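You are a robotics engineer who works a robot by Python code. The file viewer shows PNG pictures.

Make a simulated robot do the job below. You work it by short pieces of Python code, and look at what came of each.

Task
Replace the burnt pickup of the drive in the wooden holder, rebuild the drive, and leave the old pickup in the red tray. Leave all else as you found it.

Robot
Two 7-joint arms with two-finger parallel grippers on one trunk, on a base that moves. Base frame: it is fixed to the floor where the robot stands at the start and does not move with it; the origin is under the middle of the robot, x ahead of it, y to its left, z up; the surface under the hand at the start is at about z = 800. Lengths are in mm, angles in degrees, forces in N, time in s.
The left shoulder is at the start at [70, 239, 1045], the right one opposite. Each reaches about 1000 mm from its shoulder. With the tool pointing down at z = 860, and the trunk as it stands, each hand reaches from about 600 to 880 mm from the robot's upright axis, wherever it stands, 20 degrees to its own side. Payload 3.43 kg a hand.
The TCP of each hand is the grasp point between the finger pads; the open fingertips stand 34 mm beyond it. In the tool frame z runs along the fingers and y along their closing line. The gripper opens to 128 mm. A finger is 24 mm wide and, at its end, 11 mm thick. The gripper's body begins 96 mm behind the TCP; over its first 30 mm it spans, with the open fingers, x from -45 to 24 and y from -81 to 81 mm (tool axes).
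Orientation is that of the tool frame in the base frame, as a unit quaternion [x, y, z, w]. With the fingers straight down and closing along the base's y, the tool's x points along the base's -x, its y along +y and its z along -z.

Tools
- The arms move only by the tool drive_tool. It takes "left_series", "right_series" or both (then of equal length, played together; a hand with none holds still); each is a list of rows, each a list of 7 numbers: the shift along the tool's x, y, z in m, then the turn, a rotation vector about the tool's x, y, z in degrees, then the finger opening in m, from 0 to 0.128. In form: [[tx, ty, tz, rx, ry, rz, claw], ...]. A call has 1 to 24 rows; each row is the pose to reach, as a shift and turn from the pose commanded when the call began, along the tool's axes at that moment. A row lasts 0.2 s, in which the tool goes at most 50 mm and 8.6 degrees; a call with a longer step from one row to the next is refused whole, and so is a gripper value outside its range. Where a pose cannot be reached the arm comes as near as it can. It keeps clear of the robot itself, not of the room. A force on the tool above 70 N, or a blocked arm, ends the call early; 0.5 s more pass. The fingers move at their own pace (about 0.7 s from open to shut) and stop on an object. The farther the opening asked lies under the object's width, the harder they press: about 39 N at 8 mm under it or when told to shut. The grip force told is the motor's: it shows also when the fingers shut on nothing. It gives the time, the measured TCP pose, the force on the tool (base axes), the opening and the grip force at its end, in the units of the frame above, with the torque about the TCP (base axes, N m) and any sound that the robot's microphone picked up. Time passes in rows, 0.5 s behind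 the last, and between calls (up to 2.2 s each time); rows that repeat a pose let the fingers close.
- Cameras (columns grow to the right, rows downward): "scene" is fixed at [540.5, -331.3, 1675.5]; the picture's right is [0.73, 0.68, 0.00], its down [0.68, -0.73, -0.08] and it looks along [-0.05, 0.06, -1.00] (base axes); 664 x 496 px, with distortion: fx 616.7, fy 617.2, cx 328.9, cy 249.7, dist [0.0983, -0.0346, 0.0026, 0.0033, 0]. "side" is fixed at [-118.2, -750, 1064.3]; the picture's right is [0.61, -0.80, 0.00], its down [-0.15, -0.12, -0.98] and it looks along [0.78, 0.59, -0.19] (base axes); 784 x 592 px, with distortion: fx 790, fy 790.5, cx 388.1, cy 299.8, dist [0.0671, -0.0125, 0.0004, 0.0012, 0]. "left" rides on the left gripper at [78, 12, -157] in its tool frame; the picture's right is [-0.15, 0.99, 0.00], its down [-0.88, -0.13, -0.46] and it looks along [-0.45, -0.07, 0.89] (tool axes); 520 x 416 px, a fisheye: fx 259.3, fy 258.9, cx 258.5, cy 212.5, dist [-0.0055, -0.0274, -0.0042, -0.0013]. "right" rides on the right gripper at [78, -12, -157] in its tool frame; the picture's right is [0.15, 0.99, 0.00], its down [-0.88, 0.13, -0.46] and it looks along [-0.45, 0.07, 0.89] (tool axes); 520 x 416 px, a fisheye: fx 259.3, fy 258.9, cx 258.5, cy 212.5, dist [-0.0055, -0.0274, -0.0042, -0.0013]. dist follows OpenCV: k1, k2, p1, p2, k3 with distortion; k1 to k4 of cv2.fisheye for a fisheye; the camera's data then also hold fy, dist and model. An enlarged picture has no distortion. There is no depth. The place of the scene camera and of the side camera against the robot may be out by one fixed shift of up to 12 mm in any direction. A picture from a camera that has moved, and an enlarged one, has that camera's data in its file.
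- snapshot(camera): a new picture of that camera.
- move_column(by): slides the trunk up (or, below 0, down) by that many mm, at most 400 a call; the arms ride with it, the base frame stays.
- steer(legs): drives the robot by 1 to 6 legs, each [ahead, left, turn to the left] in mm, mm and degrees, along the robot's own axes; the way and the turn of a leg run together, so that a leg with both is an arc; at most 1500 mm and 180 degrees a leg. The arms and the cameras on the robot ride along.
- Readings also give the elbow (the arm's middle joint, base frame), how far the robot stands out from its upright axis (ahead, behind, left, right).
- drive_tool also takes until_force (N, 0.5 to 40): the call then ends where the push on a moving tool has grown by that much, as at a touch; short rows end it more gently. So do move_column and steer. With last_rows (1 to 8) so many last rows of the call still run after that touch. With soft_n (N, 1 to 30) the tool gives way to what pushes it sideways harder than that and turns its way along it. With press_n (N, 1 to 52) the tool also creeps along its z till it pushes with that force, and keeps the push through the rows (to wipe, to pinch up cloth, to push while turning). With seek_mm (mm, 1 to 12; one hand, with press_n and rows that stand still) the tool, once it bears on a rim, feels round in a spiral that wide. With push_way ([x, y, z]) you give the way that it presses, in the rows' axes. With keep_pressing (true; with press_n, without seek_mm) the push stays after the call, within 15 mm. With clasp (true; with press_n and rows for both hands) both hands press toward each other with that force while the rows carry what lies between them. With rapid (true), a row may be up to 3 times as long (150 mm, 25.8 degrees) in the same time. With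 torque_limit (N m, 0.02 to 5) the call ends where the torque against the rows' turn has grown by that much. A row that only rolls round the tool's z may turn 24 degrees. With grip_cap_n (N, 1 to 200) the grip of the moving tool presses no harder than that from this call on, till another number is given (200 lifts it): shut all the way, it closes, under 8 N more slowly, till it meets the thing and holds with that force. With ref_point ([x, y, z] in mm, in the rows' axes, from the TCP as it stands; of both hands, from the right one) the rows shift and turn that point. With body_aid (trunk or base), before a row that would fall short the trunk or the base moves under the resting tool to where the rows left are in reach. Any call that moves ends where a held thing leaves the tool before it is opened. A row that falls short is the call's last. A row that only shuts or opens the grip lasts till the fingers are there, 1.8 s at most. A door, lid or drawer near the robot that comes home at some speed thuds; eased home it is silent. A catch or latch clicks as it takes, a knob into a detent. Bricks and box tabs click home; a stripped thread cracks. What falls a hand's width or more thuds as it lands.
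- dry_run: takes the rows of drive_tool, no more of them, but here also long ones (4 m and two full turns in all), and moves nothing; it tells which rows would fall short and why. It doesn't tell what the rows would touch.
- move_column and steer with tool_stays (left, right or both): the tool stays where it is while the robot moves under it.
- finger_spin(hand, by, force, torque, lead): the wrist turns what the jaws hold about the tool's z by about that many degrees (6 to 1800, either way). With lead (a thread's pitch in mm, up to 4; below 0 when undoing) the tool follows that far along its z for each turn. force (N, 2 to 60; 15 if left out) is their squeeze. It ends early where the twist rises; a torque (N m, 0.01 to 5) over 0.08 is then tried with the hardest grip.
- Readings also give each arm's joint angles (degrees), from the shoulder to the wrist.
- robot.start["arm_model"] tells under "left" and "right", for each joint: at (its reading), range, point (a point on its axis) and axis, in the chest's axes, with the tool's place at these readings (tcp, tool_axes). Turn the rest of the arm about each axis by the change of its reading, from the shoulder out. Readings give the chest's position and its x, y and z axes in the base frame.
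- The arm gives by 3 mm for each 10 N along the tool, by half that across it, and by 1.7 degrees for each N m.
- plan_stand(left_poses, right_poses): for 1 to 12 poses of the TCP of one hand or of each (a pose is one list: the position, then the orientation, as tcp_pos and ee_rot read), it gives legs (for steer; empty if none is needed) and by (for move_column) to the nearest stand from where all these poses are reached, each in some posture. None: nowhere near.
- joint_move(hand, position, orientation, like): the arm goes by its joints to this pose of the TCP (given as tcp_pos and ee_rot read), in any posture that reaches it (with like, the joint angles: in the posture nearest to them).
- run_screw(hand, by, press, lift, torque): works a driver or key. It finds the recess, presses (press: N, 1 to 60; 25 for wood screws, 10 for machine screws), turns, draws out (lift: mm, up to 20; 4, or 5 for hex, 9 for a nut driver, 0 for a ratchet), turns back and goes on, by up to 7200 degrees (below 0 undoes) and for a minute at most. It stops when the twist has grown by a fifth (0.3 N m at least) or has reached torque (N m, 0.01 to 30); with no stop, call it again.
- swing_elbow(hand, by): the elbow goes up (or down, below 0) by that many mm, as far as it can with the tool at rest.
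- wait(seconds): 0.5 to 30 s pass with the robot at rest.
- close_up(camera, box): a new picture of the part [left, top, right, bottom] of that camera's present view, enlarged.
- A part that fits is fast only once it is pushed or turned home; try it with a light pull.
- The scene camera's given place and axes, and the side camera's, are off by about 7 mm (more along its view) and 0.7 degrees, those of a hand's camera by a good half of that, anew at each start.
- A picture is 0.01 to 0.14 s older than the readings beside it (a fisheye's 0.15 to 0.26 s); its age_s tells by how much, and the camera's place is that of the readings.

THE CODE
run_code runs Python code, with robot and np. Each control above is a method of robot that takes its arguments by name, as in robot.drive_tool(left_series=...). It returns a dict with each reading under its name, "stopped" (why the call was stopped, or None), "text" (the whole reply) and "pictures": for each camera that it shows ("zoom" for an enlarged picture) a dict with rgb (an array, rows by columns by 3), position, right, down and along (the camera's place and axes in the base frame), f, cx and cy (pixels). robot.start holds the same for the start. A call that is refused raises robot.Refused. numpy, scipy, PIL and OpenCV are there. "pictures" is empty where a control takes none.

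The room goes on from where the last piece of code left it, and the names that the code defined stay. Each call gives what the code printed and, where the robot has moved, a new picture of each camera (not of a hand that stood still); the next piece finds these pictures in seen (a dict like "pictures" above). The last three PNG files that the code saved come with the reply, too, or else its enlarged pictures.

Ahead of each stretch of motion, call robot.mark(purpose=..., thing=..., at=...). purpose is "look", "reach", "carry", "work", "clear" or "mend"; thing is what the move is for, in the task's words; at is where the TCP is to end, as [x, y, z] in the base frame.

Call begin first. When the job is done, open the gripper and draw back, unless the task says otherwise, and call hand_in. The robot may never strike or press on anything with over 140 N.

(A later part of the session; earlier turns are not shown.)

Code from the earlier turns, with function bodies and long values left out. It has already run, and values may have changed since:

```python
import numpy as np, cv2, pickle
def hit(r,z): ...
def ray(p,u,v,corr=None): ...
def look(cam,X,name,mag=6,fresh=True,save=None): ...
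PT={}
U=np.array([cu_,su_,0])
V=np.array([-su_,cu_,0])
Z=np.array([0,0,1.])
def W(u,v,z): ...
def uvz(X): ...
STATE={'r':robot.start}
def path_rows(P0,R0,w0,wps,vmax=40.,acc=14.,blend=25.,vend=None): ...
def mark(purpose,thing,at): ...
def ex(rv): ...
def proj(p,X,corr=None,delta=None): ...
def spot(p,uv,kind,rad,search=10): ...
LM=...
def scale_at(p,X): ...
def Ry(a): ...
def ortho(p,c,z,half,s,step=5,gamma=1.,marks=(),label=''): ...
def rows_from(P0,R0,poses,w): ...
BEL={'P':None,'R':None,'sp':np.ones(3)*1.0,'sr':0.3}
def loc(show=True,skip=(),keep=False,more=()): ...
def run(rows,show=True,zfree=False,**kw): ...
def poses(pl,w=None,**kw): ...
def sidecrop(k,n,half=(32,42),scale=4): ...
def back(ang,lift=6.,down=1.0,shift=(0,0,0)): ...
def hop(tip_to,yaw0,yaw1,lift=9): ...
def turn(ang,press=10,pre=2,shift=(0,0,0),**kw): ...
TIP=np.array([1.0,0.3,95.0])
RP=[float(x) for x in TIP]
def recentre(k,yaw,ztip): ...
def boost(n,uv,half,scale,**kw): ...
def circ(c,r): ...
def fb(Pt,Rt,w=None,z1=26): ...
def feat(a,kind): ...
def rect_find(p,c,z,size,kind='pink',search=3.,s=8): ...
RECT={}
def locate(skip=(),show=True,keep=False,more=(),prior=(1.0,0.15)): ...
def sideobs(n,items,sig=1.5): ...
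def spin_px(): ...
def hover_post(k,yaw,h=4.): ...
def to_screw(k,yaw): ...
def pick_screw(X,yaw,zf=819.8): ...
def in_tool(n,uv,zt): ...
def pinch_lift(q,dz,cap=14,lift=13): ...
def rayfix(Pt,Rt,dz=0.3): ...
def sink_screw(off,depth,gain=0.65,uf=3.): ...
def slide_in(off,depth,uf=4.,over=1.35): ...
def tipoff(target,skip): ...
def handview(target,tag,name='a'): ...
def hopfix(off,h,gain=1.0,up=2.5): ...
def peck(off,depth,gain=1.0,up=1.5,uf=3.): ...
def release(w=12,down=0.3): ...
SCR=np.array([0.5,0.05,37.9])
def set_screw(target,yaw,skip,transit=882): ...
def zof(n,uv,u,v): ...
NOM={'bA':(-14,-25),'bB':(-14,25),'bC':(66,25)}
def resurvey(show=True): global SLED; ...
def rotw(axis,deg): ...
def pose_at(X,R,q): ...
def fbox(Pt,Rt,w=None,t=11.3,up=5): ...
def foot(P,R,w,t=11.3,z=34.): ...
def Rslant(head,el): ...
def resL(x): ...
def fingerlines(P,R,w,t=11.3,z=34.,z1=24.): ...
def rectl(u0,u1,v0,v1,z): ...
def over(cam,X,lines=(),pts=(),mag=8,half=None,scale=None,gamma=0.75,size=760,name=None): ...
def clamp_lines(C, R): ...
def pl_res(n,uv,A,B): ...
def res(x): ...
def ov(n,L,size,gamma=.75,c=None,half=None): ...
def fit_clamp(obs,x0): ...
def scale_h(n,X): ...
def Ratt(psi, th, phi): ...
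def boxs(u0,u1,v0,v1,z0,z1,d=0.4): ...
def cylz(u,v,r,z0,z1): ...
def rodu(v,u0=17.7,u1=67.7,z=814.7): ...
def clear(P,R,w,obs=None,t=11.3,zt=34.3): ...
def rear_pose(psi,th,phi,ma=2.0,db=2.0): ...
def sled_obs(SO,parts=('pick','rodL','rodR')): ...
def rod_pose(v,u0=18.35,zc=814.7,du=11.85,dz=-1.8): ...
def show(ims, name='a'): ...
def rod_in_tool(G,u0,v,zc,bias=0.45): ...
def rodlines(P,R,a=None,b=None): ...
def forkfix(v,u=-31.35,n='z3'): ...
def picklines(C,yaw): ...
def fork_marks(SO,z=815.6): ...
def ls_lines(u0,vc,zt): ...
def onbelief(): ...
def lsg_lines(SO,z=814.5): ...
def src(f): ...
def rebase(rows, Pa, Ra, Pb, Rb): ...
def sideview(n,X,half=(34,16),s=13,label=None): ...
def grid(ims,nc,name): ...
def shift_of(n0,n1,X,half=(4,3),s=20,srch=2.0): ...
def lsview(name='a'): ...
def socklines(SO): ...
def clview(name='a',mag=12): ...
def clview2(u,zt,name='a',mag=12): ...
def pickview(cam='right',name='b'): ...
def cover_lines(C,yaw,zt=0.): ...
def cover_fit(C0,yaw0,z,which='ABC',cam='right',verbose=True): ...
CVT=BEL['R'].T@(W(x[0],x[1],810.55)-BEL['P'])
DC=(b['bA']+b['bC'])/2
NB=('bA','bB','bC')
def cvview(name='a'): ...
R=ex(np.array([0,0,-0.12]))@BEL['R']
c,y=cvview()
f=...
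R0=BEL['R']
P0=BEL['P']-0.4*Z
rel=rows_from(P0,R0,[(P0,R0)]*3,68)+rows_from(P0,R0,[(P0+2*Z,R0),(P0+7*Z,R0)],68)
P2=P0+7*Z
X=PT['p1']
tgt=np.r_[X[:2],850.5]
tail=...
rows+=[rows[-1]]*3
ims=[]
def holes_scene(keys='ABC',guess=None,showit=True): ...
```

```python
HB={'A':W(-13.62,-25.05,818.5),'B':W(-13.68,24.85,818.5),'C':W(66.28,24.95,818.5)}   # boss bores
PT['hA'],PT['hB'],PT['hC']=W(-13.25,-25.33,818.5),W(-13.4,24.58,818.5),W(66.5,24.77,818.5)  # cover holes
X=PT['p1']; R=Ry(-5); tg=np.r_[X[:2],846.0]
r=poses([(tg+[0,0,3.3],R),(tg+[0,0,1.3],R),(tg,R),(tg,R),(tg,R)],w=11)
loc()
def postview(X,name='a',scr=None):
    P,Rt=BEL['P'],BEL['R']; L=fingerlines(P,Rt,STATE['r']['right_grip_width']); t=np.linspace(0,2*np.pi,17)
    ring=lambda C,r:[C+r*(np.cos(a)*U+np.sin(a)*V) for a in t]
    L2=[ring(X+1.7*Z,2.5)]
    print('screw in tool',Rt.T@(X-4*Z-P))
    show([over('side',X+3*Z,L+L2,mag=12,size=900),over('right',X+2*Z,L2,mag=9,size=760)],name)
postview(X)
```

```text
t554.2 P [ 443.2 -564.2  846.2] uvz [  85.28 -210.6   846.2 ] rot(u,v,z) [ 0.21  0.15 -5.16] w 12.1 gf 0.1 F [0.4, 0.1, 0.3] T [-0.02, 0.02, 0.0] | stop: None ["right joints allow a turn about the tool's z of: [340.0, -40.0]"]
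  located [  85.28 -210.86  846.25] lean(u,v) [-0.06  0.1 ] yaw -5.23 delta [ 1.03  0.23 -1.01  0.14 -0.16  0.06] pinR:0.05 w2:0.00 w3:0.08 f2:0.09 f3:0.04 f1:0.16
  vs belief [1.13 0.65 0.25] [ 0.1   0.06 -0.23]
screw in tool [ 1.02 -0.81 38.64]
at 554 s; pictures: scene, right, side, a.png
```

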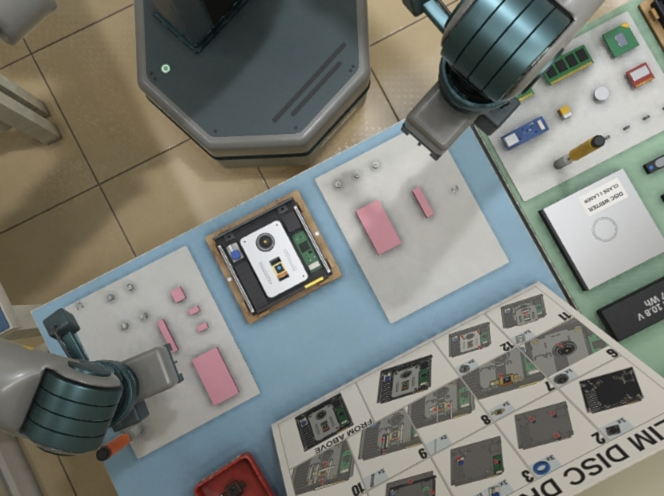

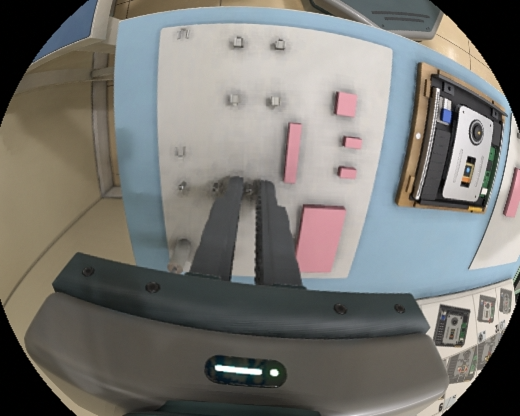

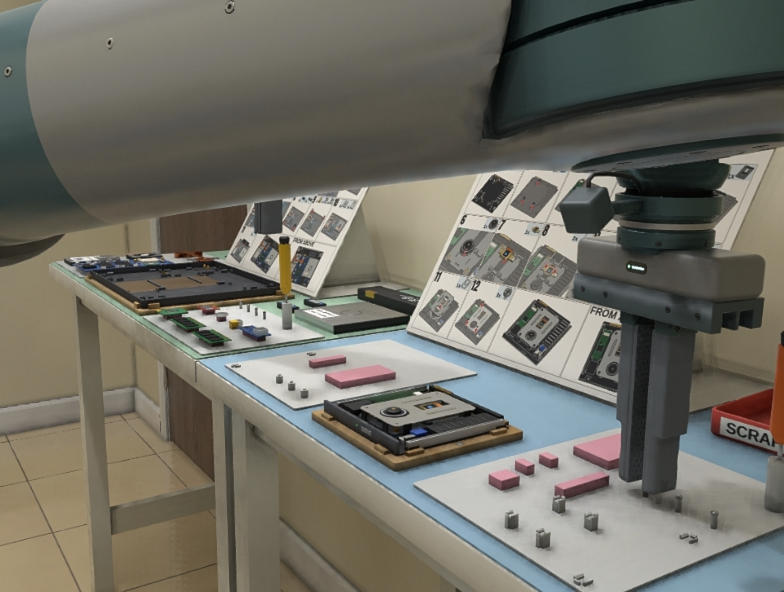

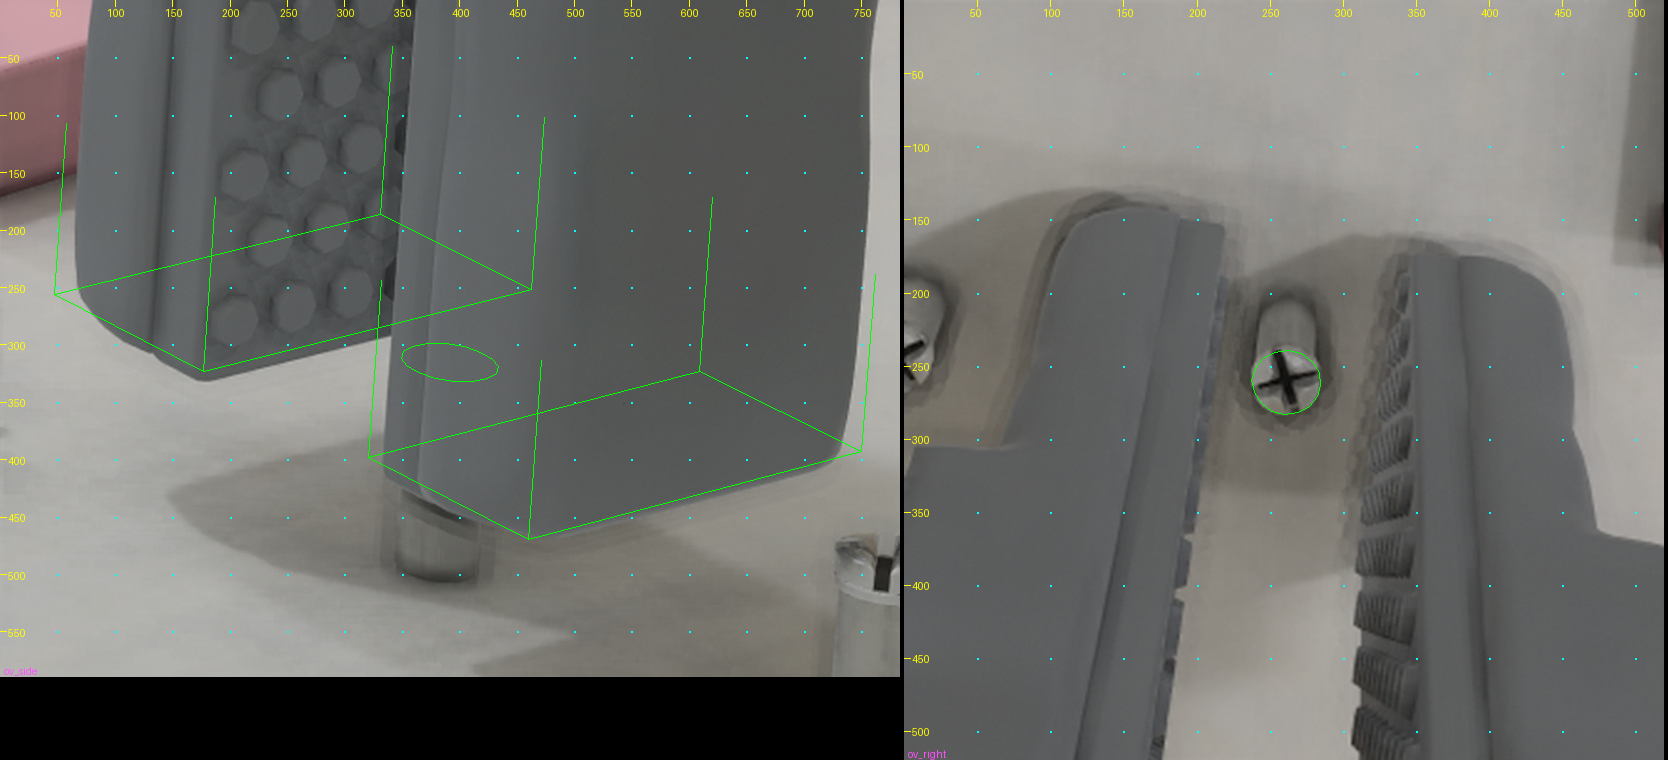

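```python
R0=BEL['R']; P1=BEL['P']+R0@np.array([0.3,-0.8,0.1])
rows=rows_from(BEL['P'],R0,[(P1,R0)]*2,11)+rows_from(BEL['P'],R0,[(P1,R0)]*5,0)
r=run(rows,grip_cap_n=14)
loc(); postview(X)
```

```text
t556.2 P [ 442.4 -564.9  846.5] uvz [  84.77 -211.54  846.5 ] rot(u,v,z) [-0.27  0.19 -5.16] w 4.3 gf 16.2 F [-0.8, -0.5, 0.7] T [0.01, 0.06, 0.03] | stop: None ["right joints allow a turn about the tool's z of: [340.0, -40.0]"]
  located [  85.25 -211.48  845.99] lean(u,v) [-0.07 -0.29] yaw -5.21 delta [ 0.2  -0.2  -0.55 -0.02 -0.32 -0.  ] pinR:0.10 w2:0.07 w3:0.20 f2:0.16 f3:0.19 f1:0.16
  vs belief [ 0.34  0.14 -0.16] [-0.39  0.02  0.02]
screw in tool [ 1.06  0.07 38.38]
at 556 s; pictures: scene, right, side, a.png
```

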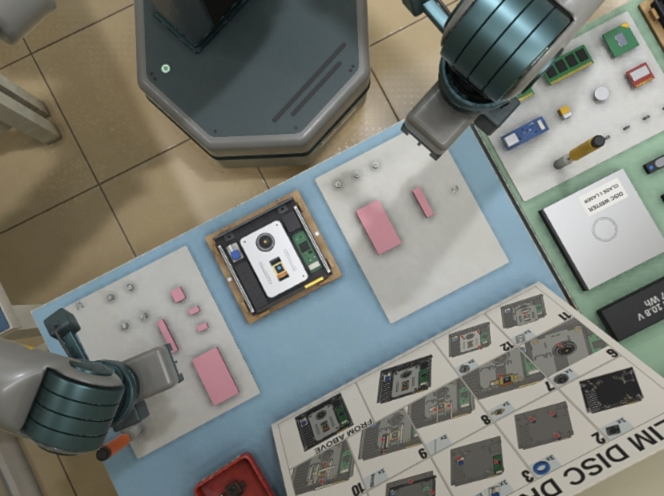

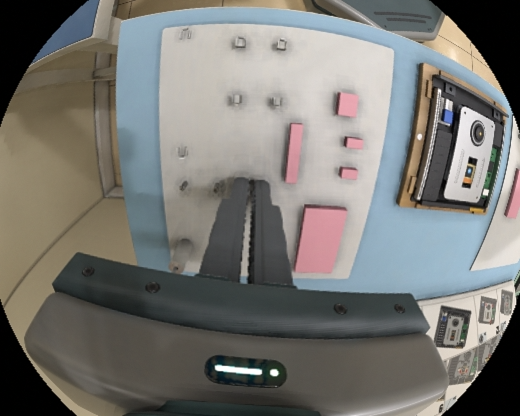

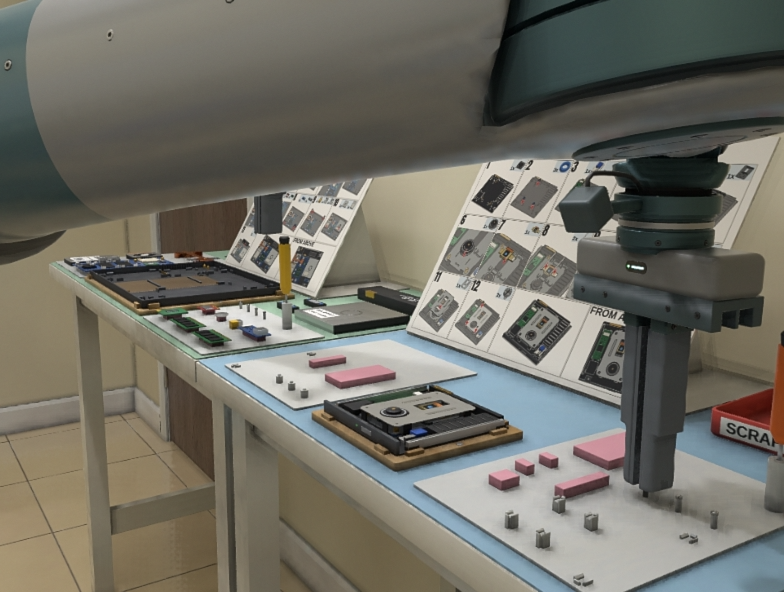

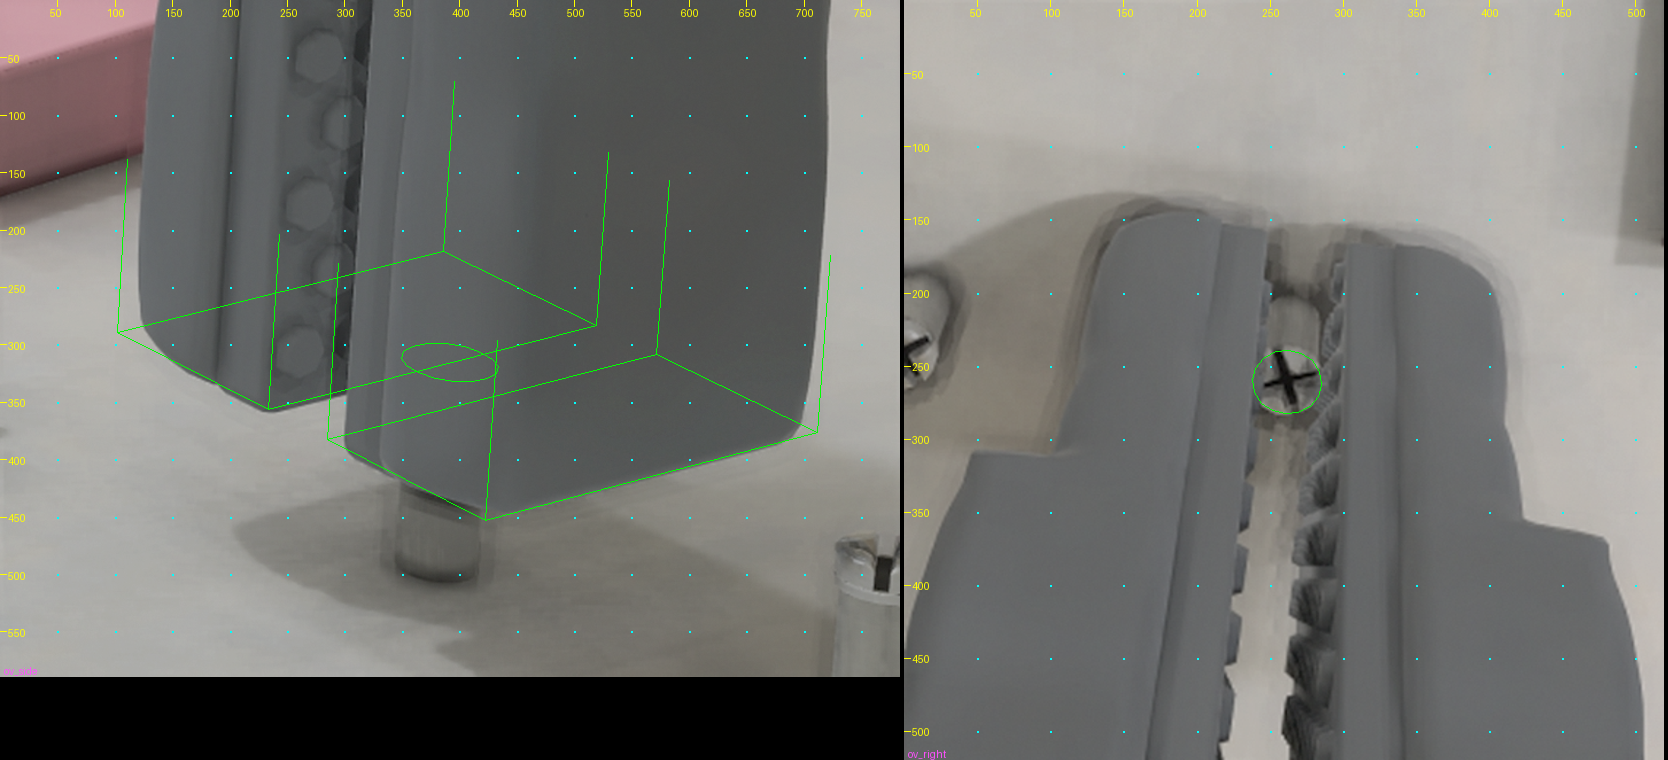

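```python
SCR=np.array([1.05,0.05,38.4])
AIM={k:HB[k]+0.35*(PT['h'+k]-HB[k]) for k in 'ABC'}
def carry_screw(k,yaw,h=3.0):
    P0,R0=BEL['P'],BEL['R']; R1=Ry(yaw); tg=AIM[k]+h*Z-R1@SCR
    up=rows_from(P0,R0,[(P0+d*Z,R0) for d in (1.2,3.2,6.5)],0); P2=P0+6.5*Z
    tail=path_rows(P2,R0,0,[(np.r_[P2[:2],878],None,0),(np.r_[tg[:2],878],R1,0),(tg,R1,0)],vmax=44,acc=12,blend=14,vend=2.5)
    rows=up+rebase(tail,P2,R0,P0,R0); rows+=[rows[-1]]*min(3,24-len(rows)); print(len(rows))
    mark('carry','screw',AIM[k]-2.3*Z-R1@SCR)
    return run(rows)
def scview(k,name='a',skip=()):
    Pt,Rt=loc(skip=skip); tip=Pt+Rt@SCR; off=uvz(tip)-uvz(AIM[k]); print('tip off',off,' in tool axes',Rt.T@(tip-AIM[k]))
    t=np.linspace(0,2*np.pi,17); ring=lambda C,r:[C+r*(np.cos(a)*U+np.sin(a)*V) for a in t]
    L=[ring(tip,1.0),ring(PT['h'+k],1.3),ring(tip+4*Z,2.5)]
    X=AIM[k]+2*Z
    look('side',X,'sv1',22); look('right',X,'sv2',14)
    show([ov('sv1',L,620,c=X,half=(170,200)),ov('sv1',[],620,c=X,half=(170,200)),ov('sv2',L[:2]+[ring(tip+5.7*Z,2.5)],620,c=X,half=(130,150))],name)
    return off
r=carry_screw('A',57)
off=scview('A')
```

```text
19
t560.1 P [ 414.6 -357.3  860.4] uvz [-12.78 -26.19 860.4 ] rot(u,v,z) [ 0.26 -0.08 57.33] w 4.3 gf 15.5 F [1.2, -0.4, 1.0] T [-0.01, -0.01, -0.03] | stop: None ["right joints allow a turn about the tool's z of: [340.0, -10.0]"]
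  located [-13.1  -26.3  860.27] lean(u,v) [-0.07  0.07] yaw 57.34 delta [ 0.2  -0.58 -0.37  0.18 -0.06 -0.  ] pinR:0.08 f2:0.12 f3:0.02 f1:0.09
  vs belief [-0.22 -2.01  0.37] [0.07 0.07 0.34]
tip off [-0.26 -1.97  3.37]  in tool axes [ 1.8  -0.83 -3.37]
at 560 s; pictures: scene, right, side, a.png
```

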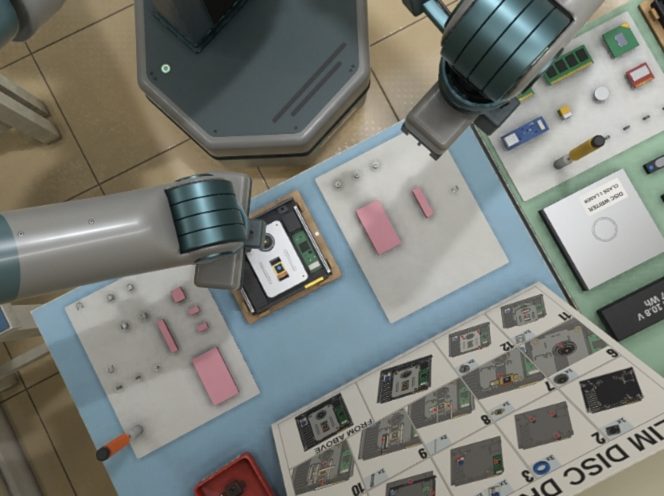

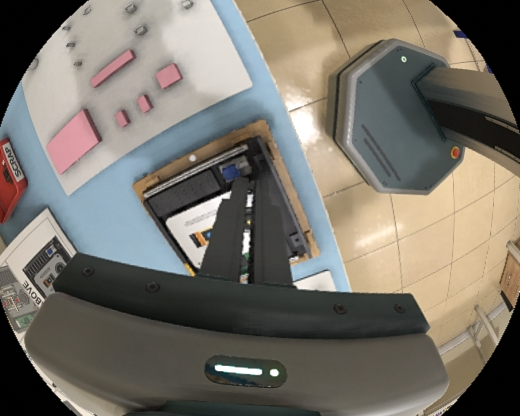

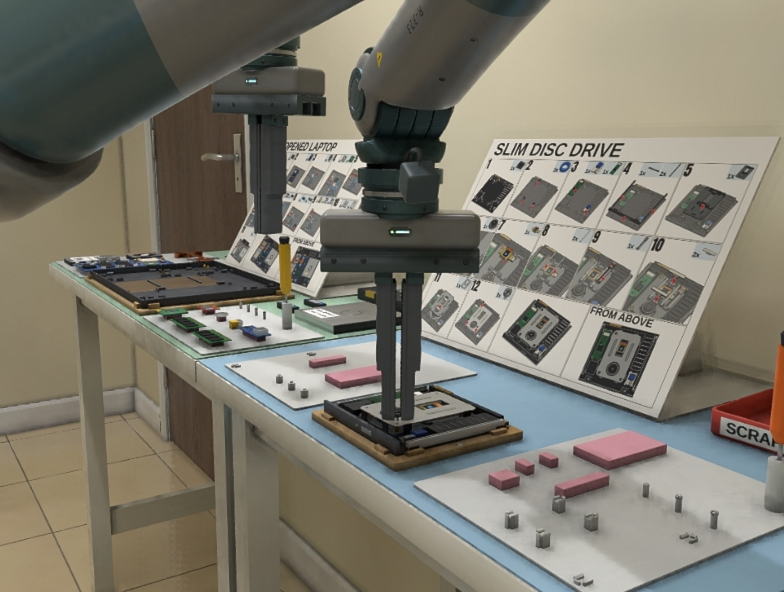

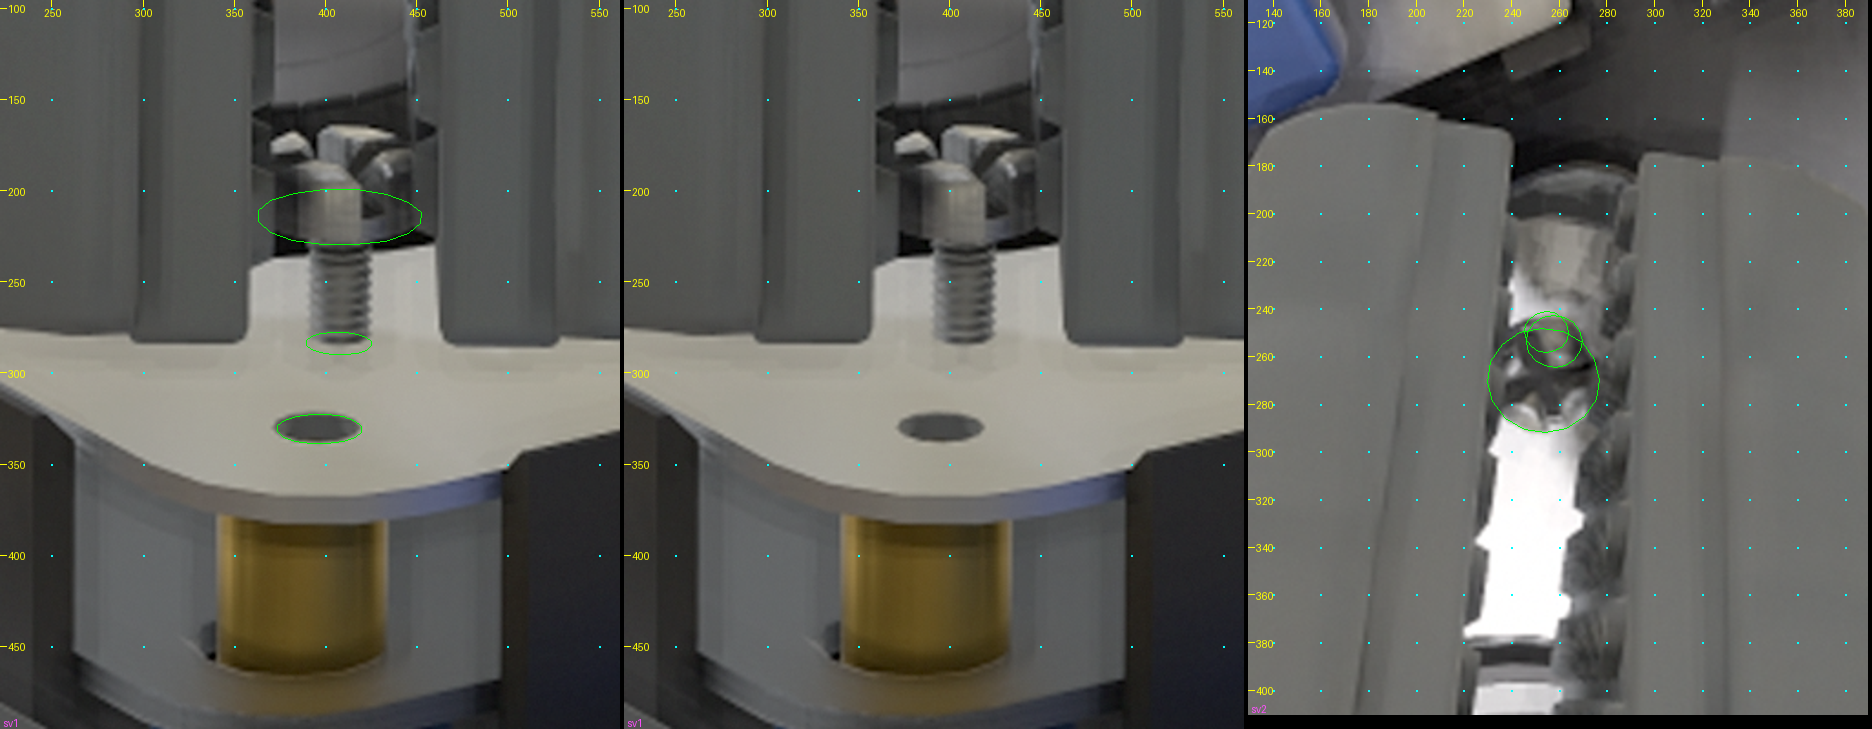

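```python
def fix(off,h,gain=0.85,n=3):
    R0=BEL['R']; P0=BEL['P']; P1=P0-gain*(off[0]*U+off[1]*V); Pe=P1+(h-off[2])*Z
    return poses([(P1+(Pe-P1)*0.3,R0),(P1+(Pe-P1)*0.8,R0)]+[(Pe,R0)]*n)
r=fix(off,0.7)
off=scview('A')
```

```text
t561.2 P [ 414.9 -355.3  857.7] uvz [-13.19 -24.2  857.7 ] rot(u,v,z) [ 0.26 -0.08 57.33] w 4.3 gf 15.8 F [-0.6, 0.1, 0.1] T [-0.04, -0.02, 0.01] | stop: None ["right joints allow a turn about the tool's z of: [340.0, -10.0]"]
  located [-13.35 -24.4  857.77] lean(u,v) [-0.12  0.07] yaw 57.35 delta [-0.06 -0.9   0.11  0.11 -0.12  0.06] pinR:0.19 f2:0.12 f3:0.11 f1:0.03
  vs belief [-0.48  0.23  0.17] [-0.    0.05  0.  ]
tip off [-0.55 -0.06  0.87]  in tool axes [ 0.35  0.43 -0.87]
at 561 s; pictures: scene, side, a.png
```

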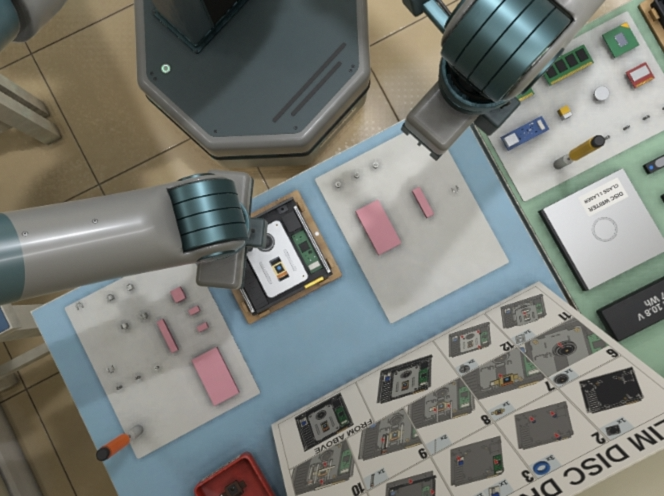

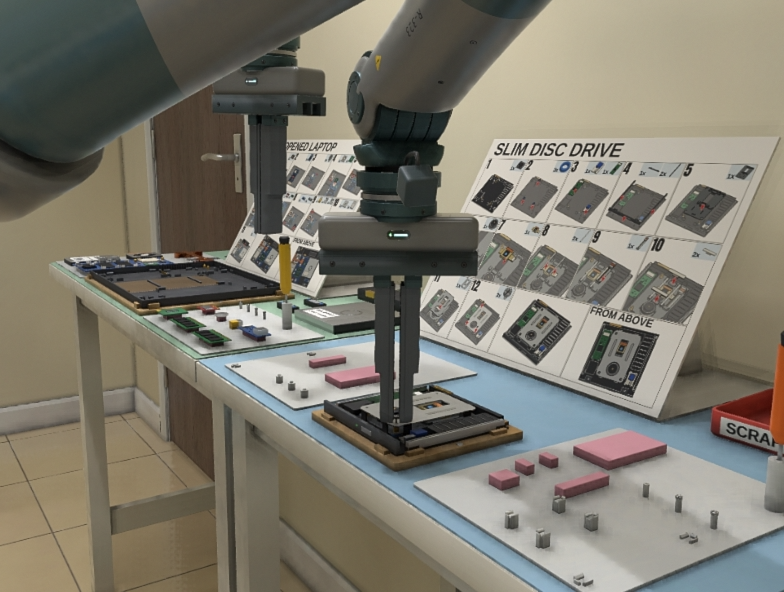

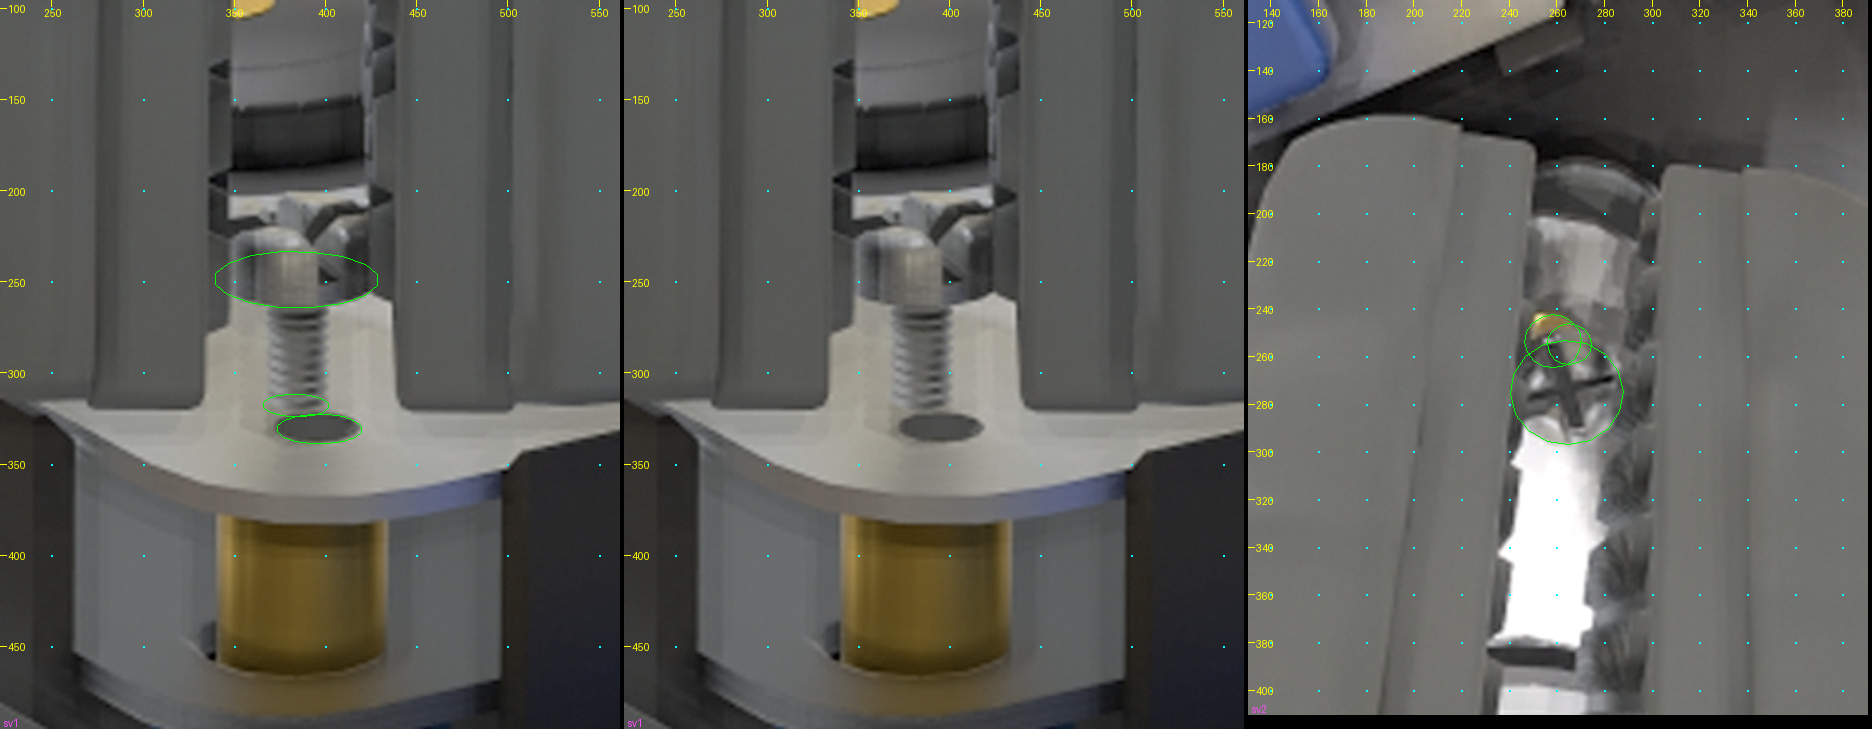

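```python
r=fix(off*np.array([0.95,1,1]),0.25,gain=1.0)
off=scview('A')
```

```text
t562.3 P [ 415.2 -355.5  857.5] uvz [-12.84 -24.29 857.5 ] rot(u,v,z) [ 0.26 -0.08 57.33] w 4.3 gf 15.7 F [-0.5, -0.4, 0.2] T [0.0, 0.03, 0.0] | stop: None ["right joints allow a turn about the tool's z of: [340.0, -10.0]"]
  located [-12.83 -24.28 857.37] lean(u,v) [-0.1   0.08] yaw 57.37 delta [-0.31 -0.91  0.22  0.11 -0.12  0.02] pinR:0.05 f2:0.15 f3:0.04 f1:0.06
  vs belief [0.   0.06 0.22] [ 0.01 -0.01  0.03]
tip off [-0.01  0.06  0.47]  in tool axes [-0.04  0.05 -0.47]
at 562 s; pictures: scene, side, a.png
```

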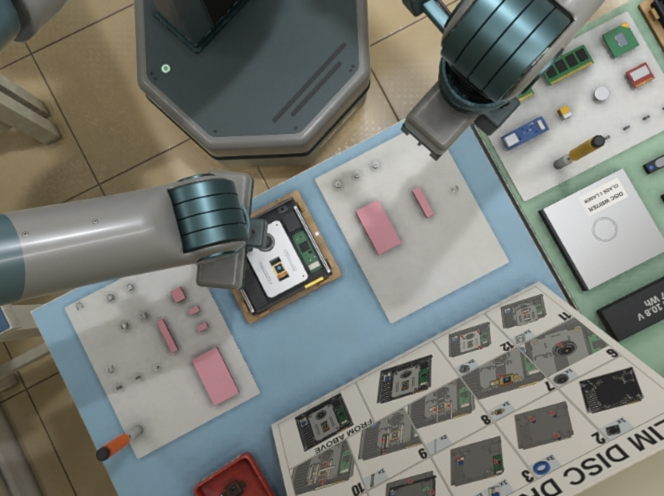

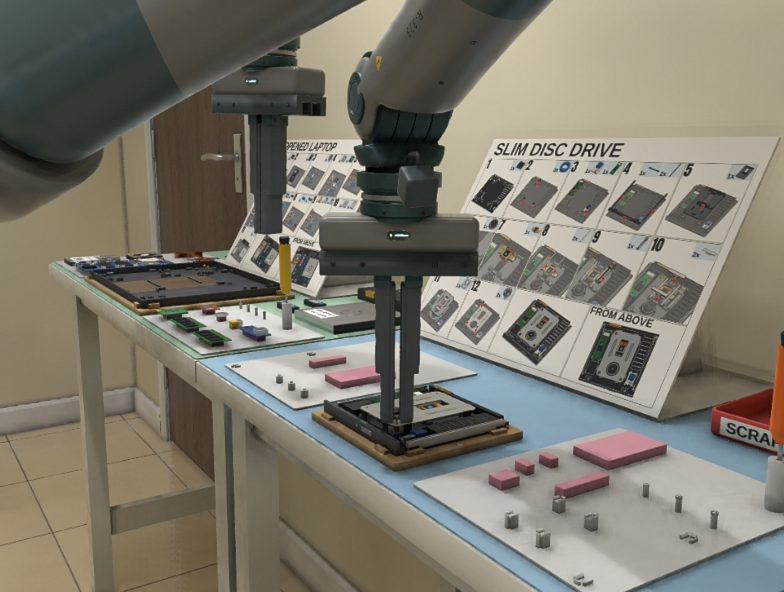

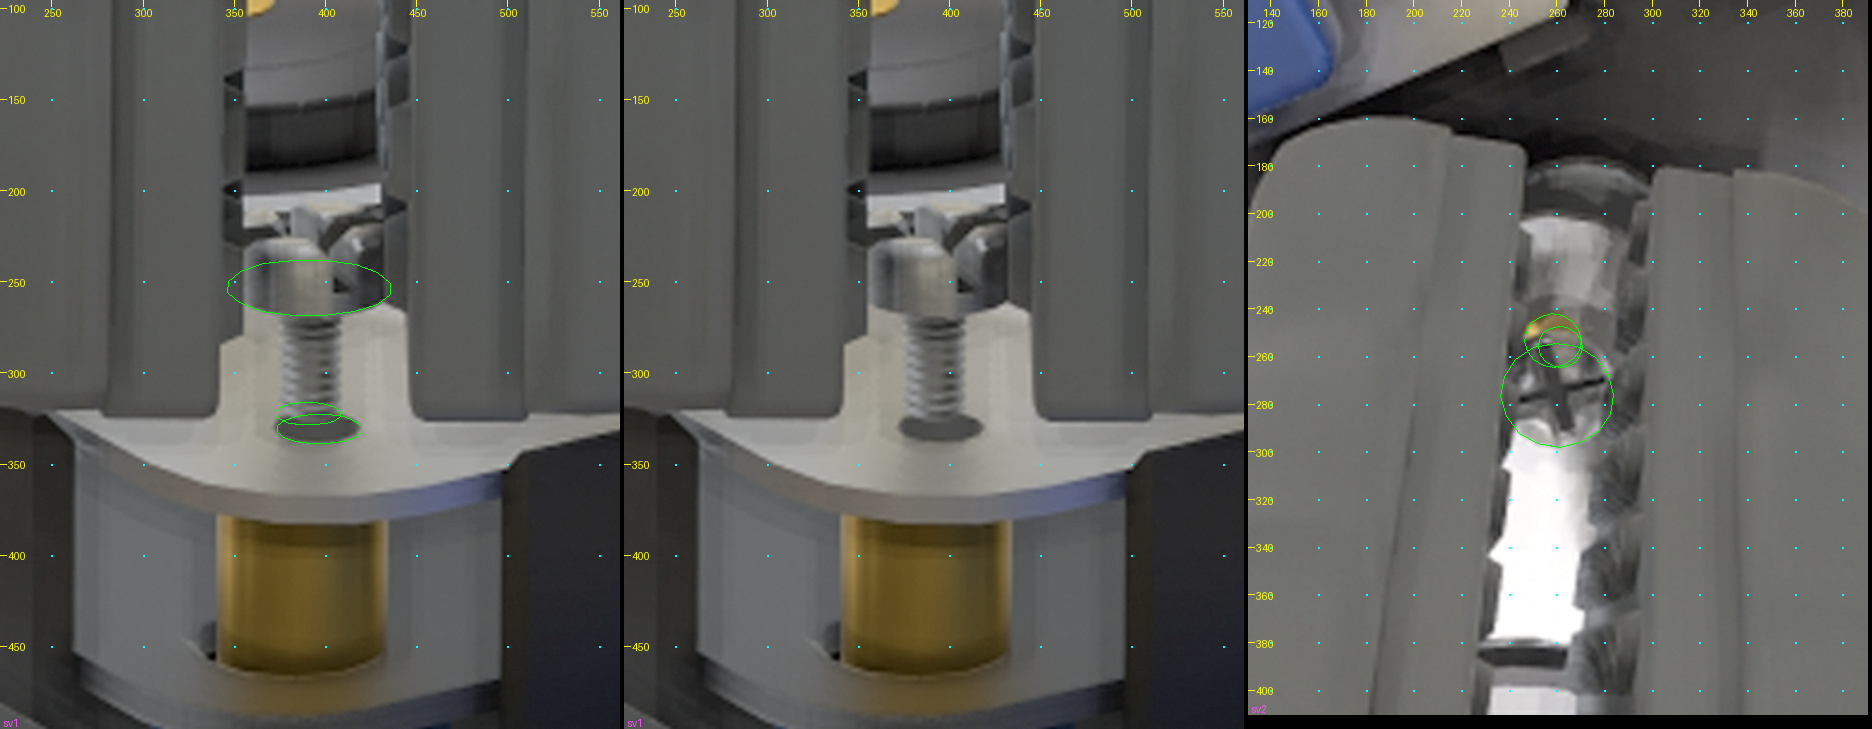

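```python
def sink(k,off,depth=2.7,uf=2.5):
    R0=BEL['R']; P0=BEL['P']; D=off[2]+depth; side=HB[k]-AIM[k]; pl=[]
    for d in np.linspace(0,D,7)[1:]:
        t=np.clip((d-off[2]-0.2)/0.8,0,1); pl.append((P0-d*Z+t*side,R0))
    return poses(pl+[pl[-1]]*2,until_force=uf)
r=sink('A',off)
off=scview('A')
```

```text
t564.2 P [ 415.3 -354.2  855.2] uvz [-13.19 -23.03 855.2 ] rot(u,v,z) [ 0.26 -0.08 57.33] w 4.3 gf 15.7 F [0.2, 0.0, 1.2] T [-0.04, 0.01, -0.01] | stop: stopped in row 7 (right hand): the force on the tool changed by as much as was asked; the commanded pose now lies on the row's line, as far along as the tool got ["right joints allow a turn about the tool's z of: [340.0, -10.0]", "stopped in row 7 (right hand): the force on the tool changed by as much as was asked; the commanded pose now lies on the row's line, as far along as the tool got"]
  located [-13.67 -23.85 854.71] lean(u,v) [-0.12  0.09] yaw 57.38 delta [ 0.37 -0.1   0.43  0.13 -0.09 -0.08] pinR:0.08 f2:0.12 f3:0.02 f1:0.06
  vs belief [-0.71  0.33 -0.49] [0.02 0.02 0.01]
tip off [-0.87  0.51 -2.19]  in tool axes [0.04 1.   2.19]
at 564 s; pictures: scene, side, a.png
```

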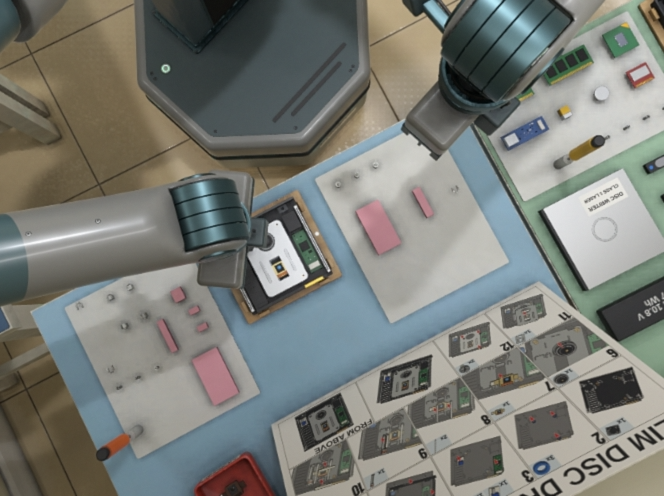

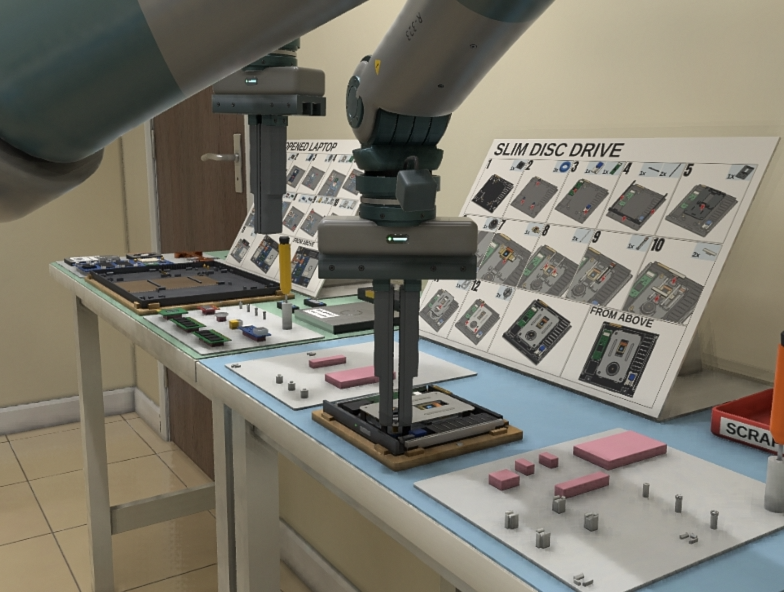

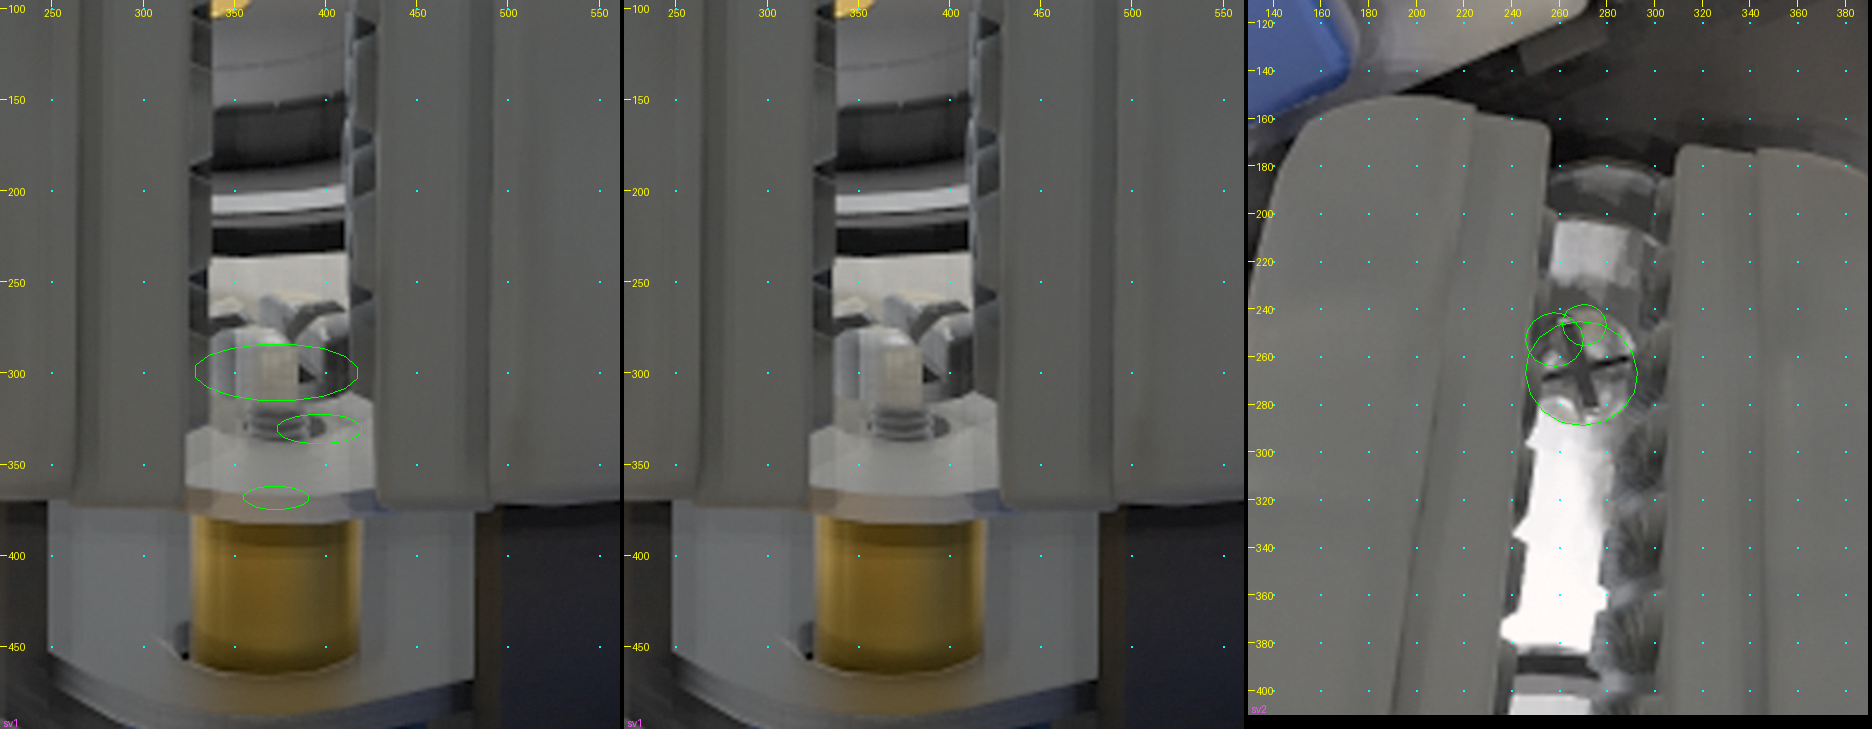

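```python
def leave_to_post(pk,yaw=-5):
    R0=BEL['R']; P0=BEL['P']-0.3*Z
    rel=rows_from(P0,R0,[(P0,R0)]*3,11)+rows_from(P0,R0,[(P0+2*Z,R0),(P0+6*Z,R0)],11)
    P2=P0+6*Z; X=PT[pk]; tgt=np.r_[X[:2],849.5]
    tail=path_rows(P2,R0,11,[(P2+16*Z,None,11),(np.r_[X[:2],872]+4*V,Ry(yaw),11),(tgt,Ry(yaw),11)],vmax=46,acc=13,blend=14,vend=3)
    rows=rel+rebase(tail,P2,R0,P0,R0); print(len(rows)); rows+=[rows[-1]]*min(3,24-len(rows))
    BEL['P']=P0; BEL['sp']=np.array([.4,.4,.8])
    mark('reach','screw',np.r_[X[:2],846])
    return run(rows)
r=leave_to_post('p2')
old={k:PT[k].copy() for k in('w1','w2','w3')}
resurvey(); loc(show=2); X=PT['p2']; postview(X,'b')
ims=[]
for k in 'ABC':
    p=look('scene',HB[k],'hs'+k,12); ims.append(ortho(p,uvz(HB[k])[:2],818.5 if k!='A' else 822.3,(4,4),50,step=1))
show(ims+[sideview(look('side',HB['A'],'now3',14),HB['A']+1.5*Z,(6,4),50)],'a')
```

```text
17
t569.0 P [ 431.  -590.9  848.2] uvz [  83.01 -239.87  848.2 ] rot(u,v,z) [ 0.07  0.25 -5.05] w 12.8 gf 0.1 F [0.1, -0.1, -0.6] T [0.03, 0.02, -0.01] | stop: None ["right joints allow a turn about the tool's z of: [310.0, -30.0]"]
survey w1 -0.59 +0.46 | w2 -0.56 +0.44 | w3 -0.59 +0.43 | spin -0.64 +0.45 SLED [-0.3   0.39]
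  located [  84.59 -238.84  848.62] lean(u,v) [-0.15  0.08] yaw -5.03 delta [ 1.79  0.99 -0.57  0.06 -0.05  0.04] pinR:0.01 f2:0.02 f3:0.05 f1:0.07
  vs belief [ 0.41  0.63 -0.88] [ 0.08  0.15 -0.03]
screw in tool [ 0.24 -0.72 41.03]
at 569 s; pictures: scene, right, side, b.png, a.png
```

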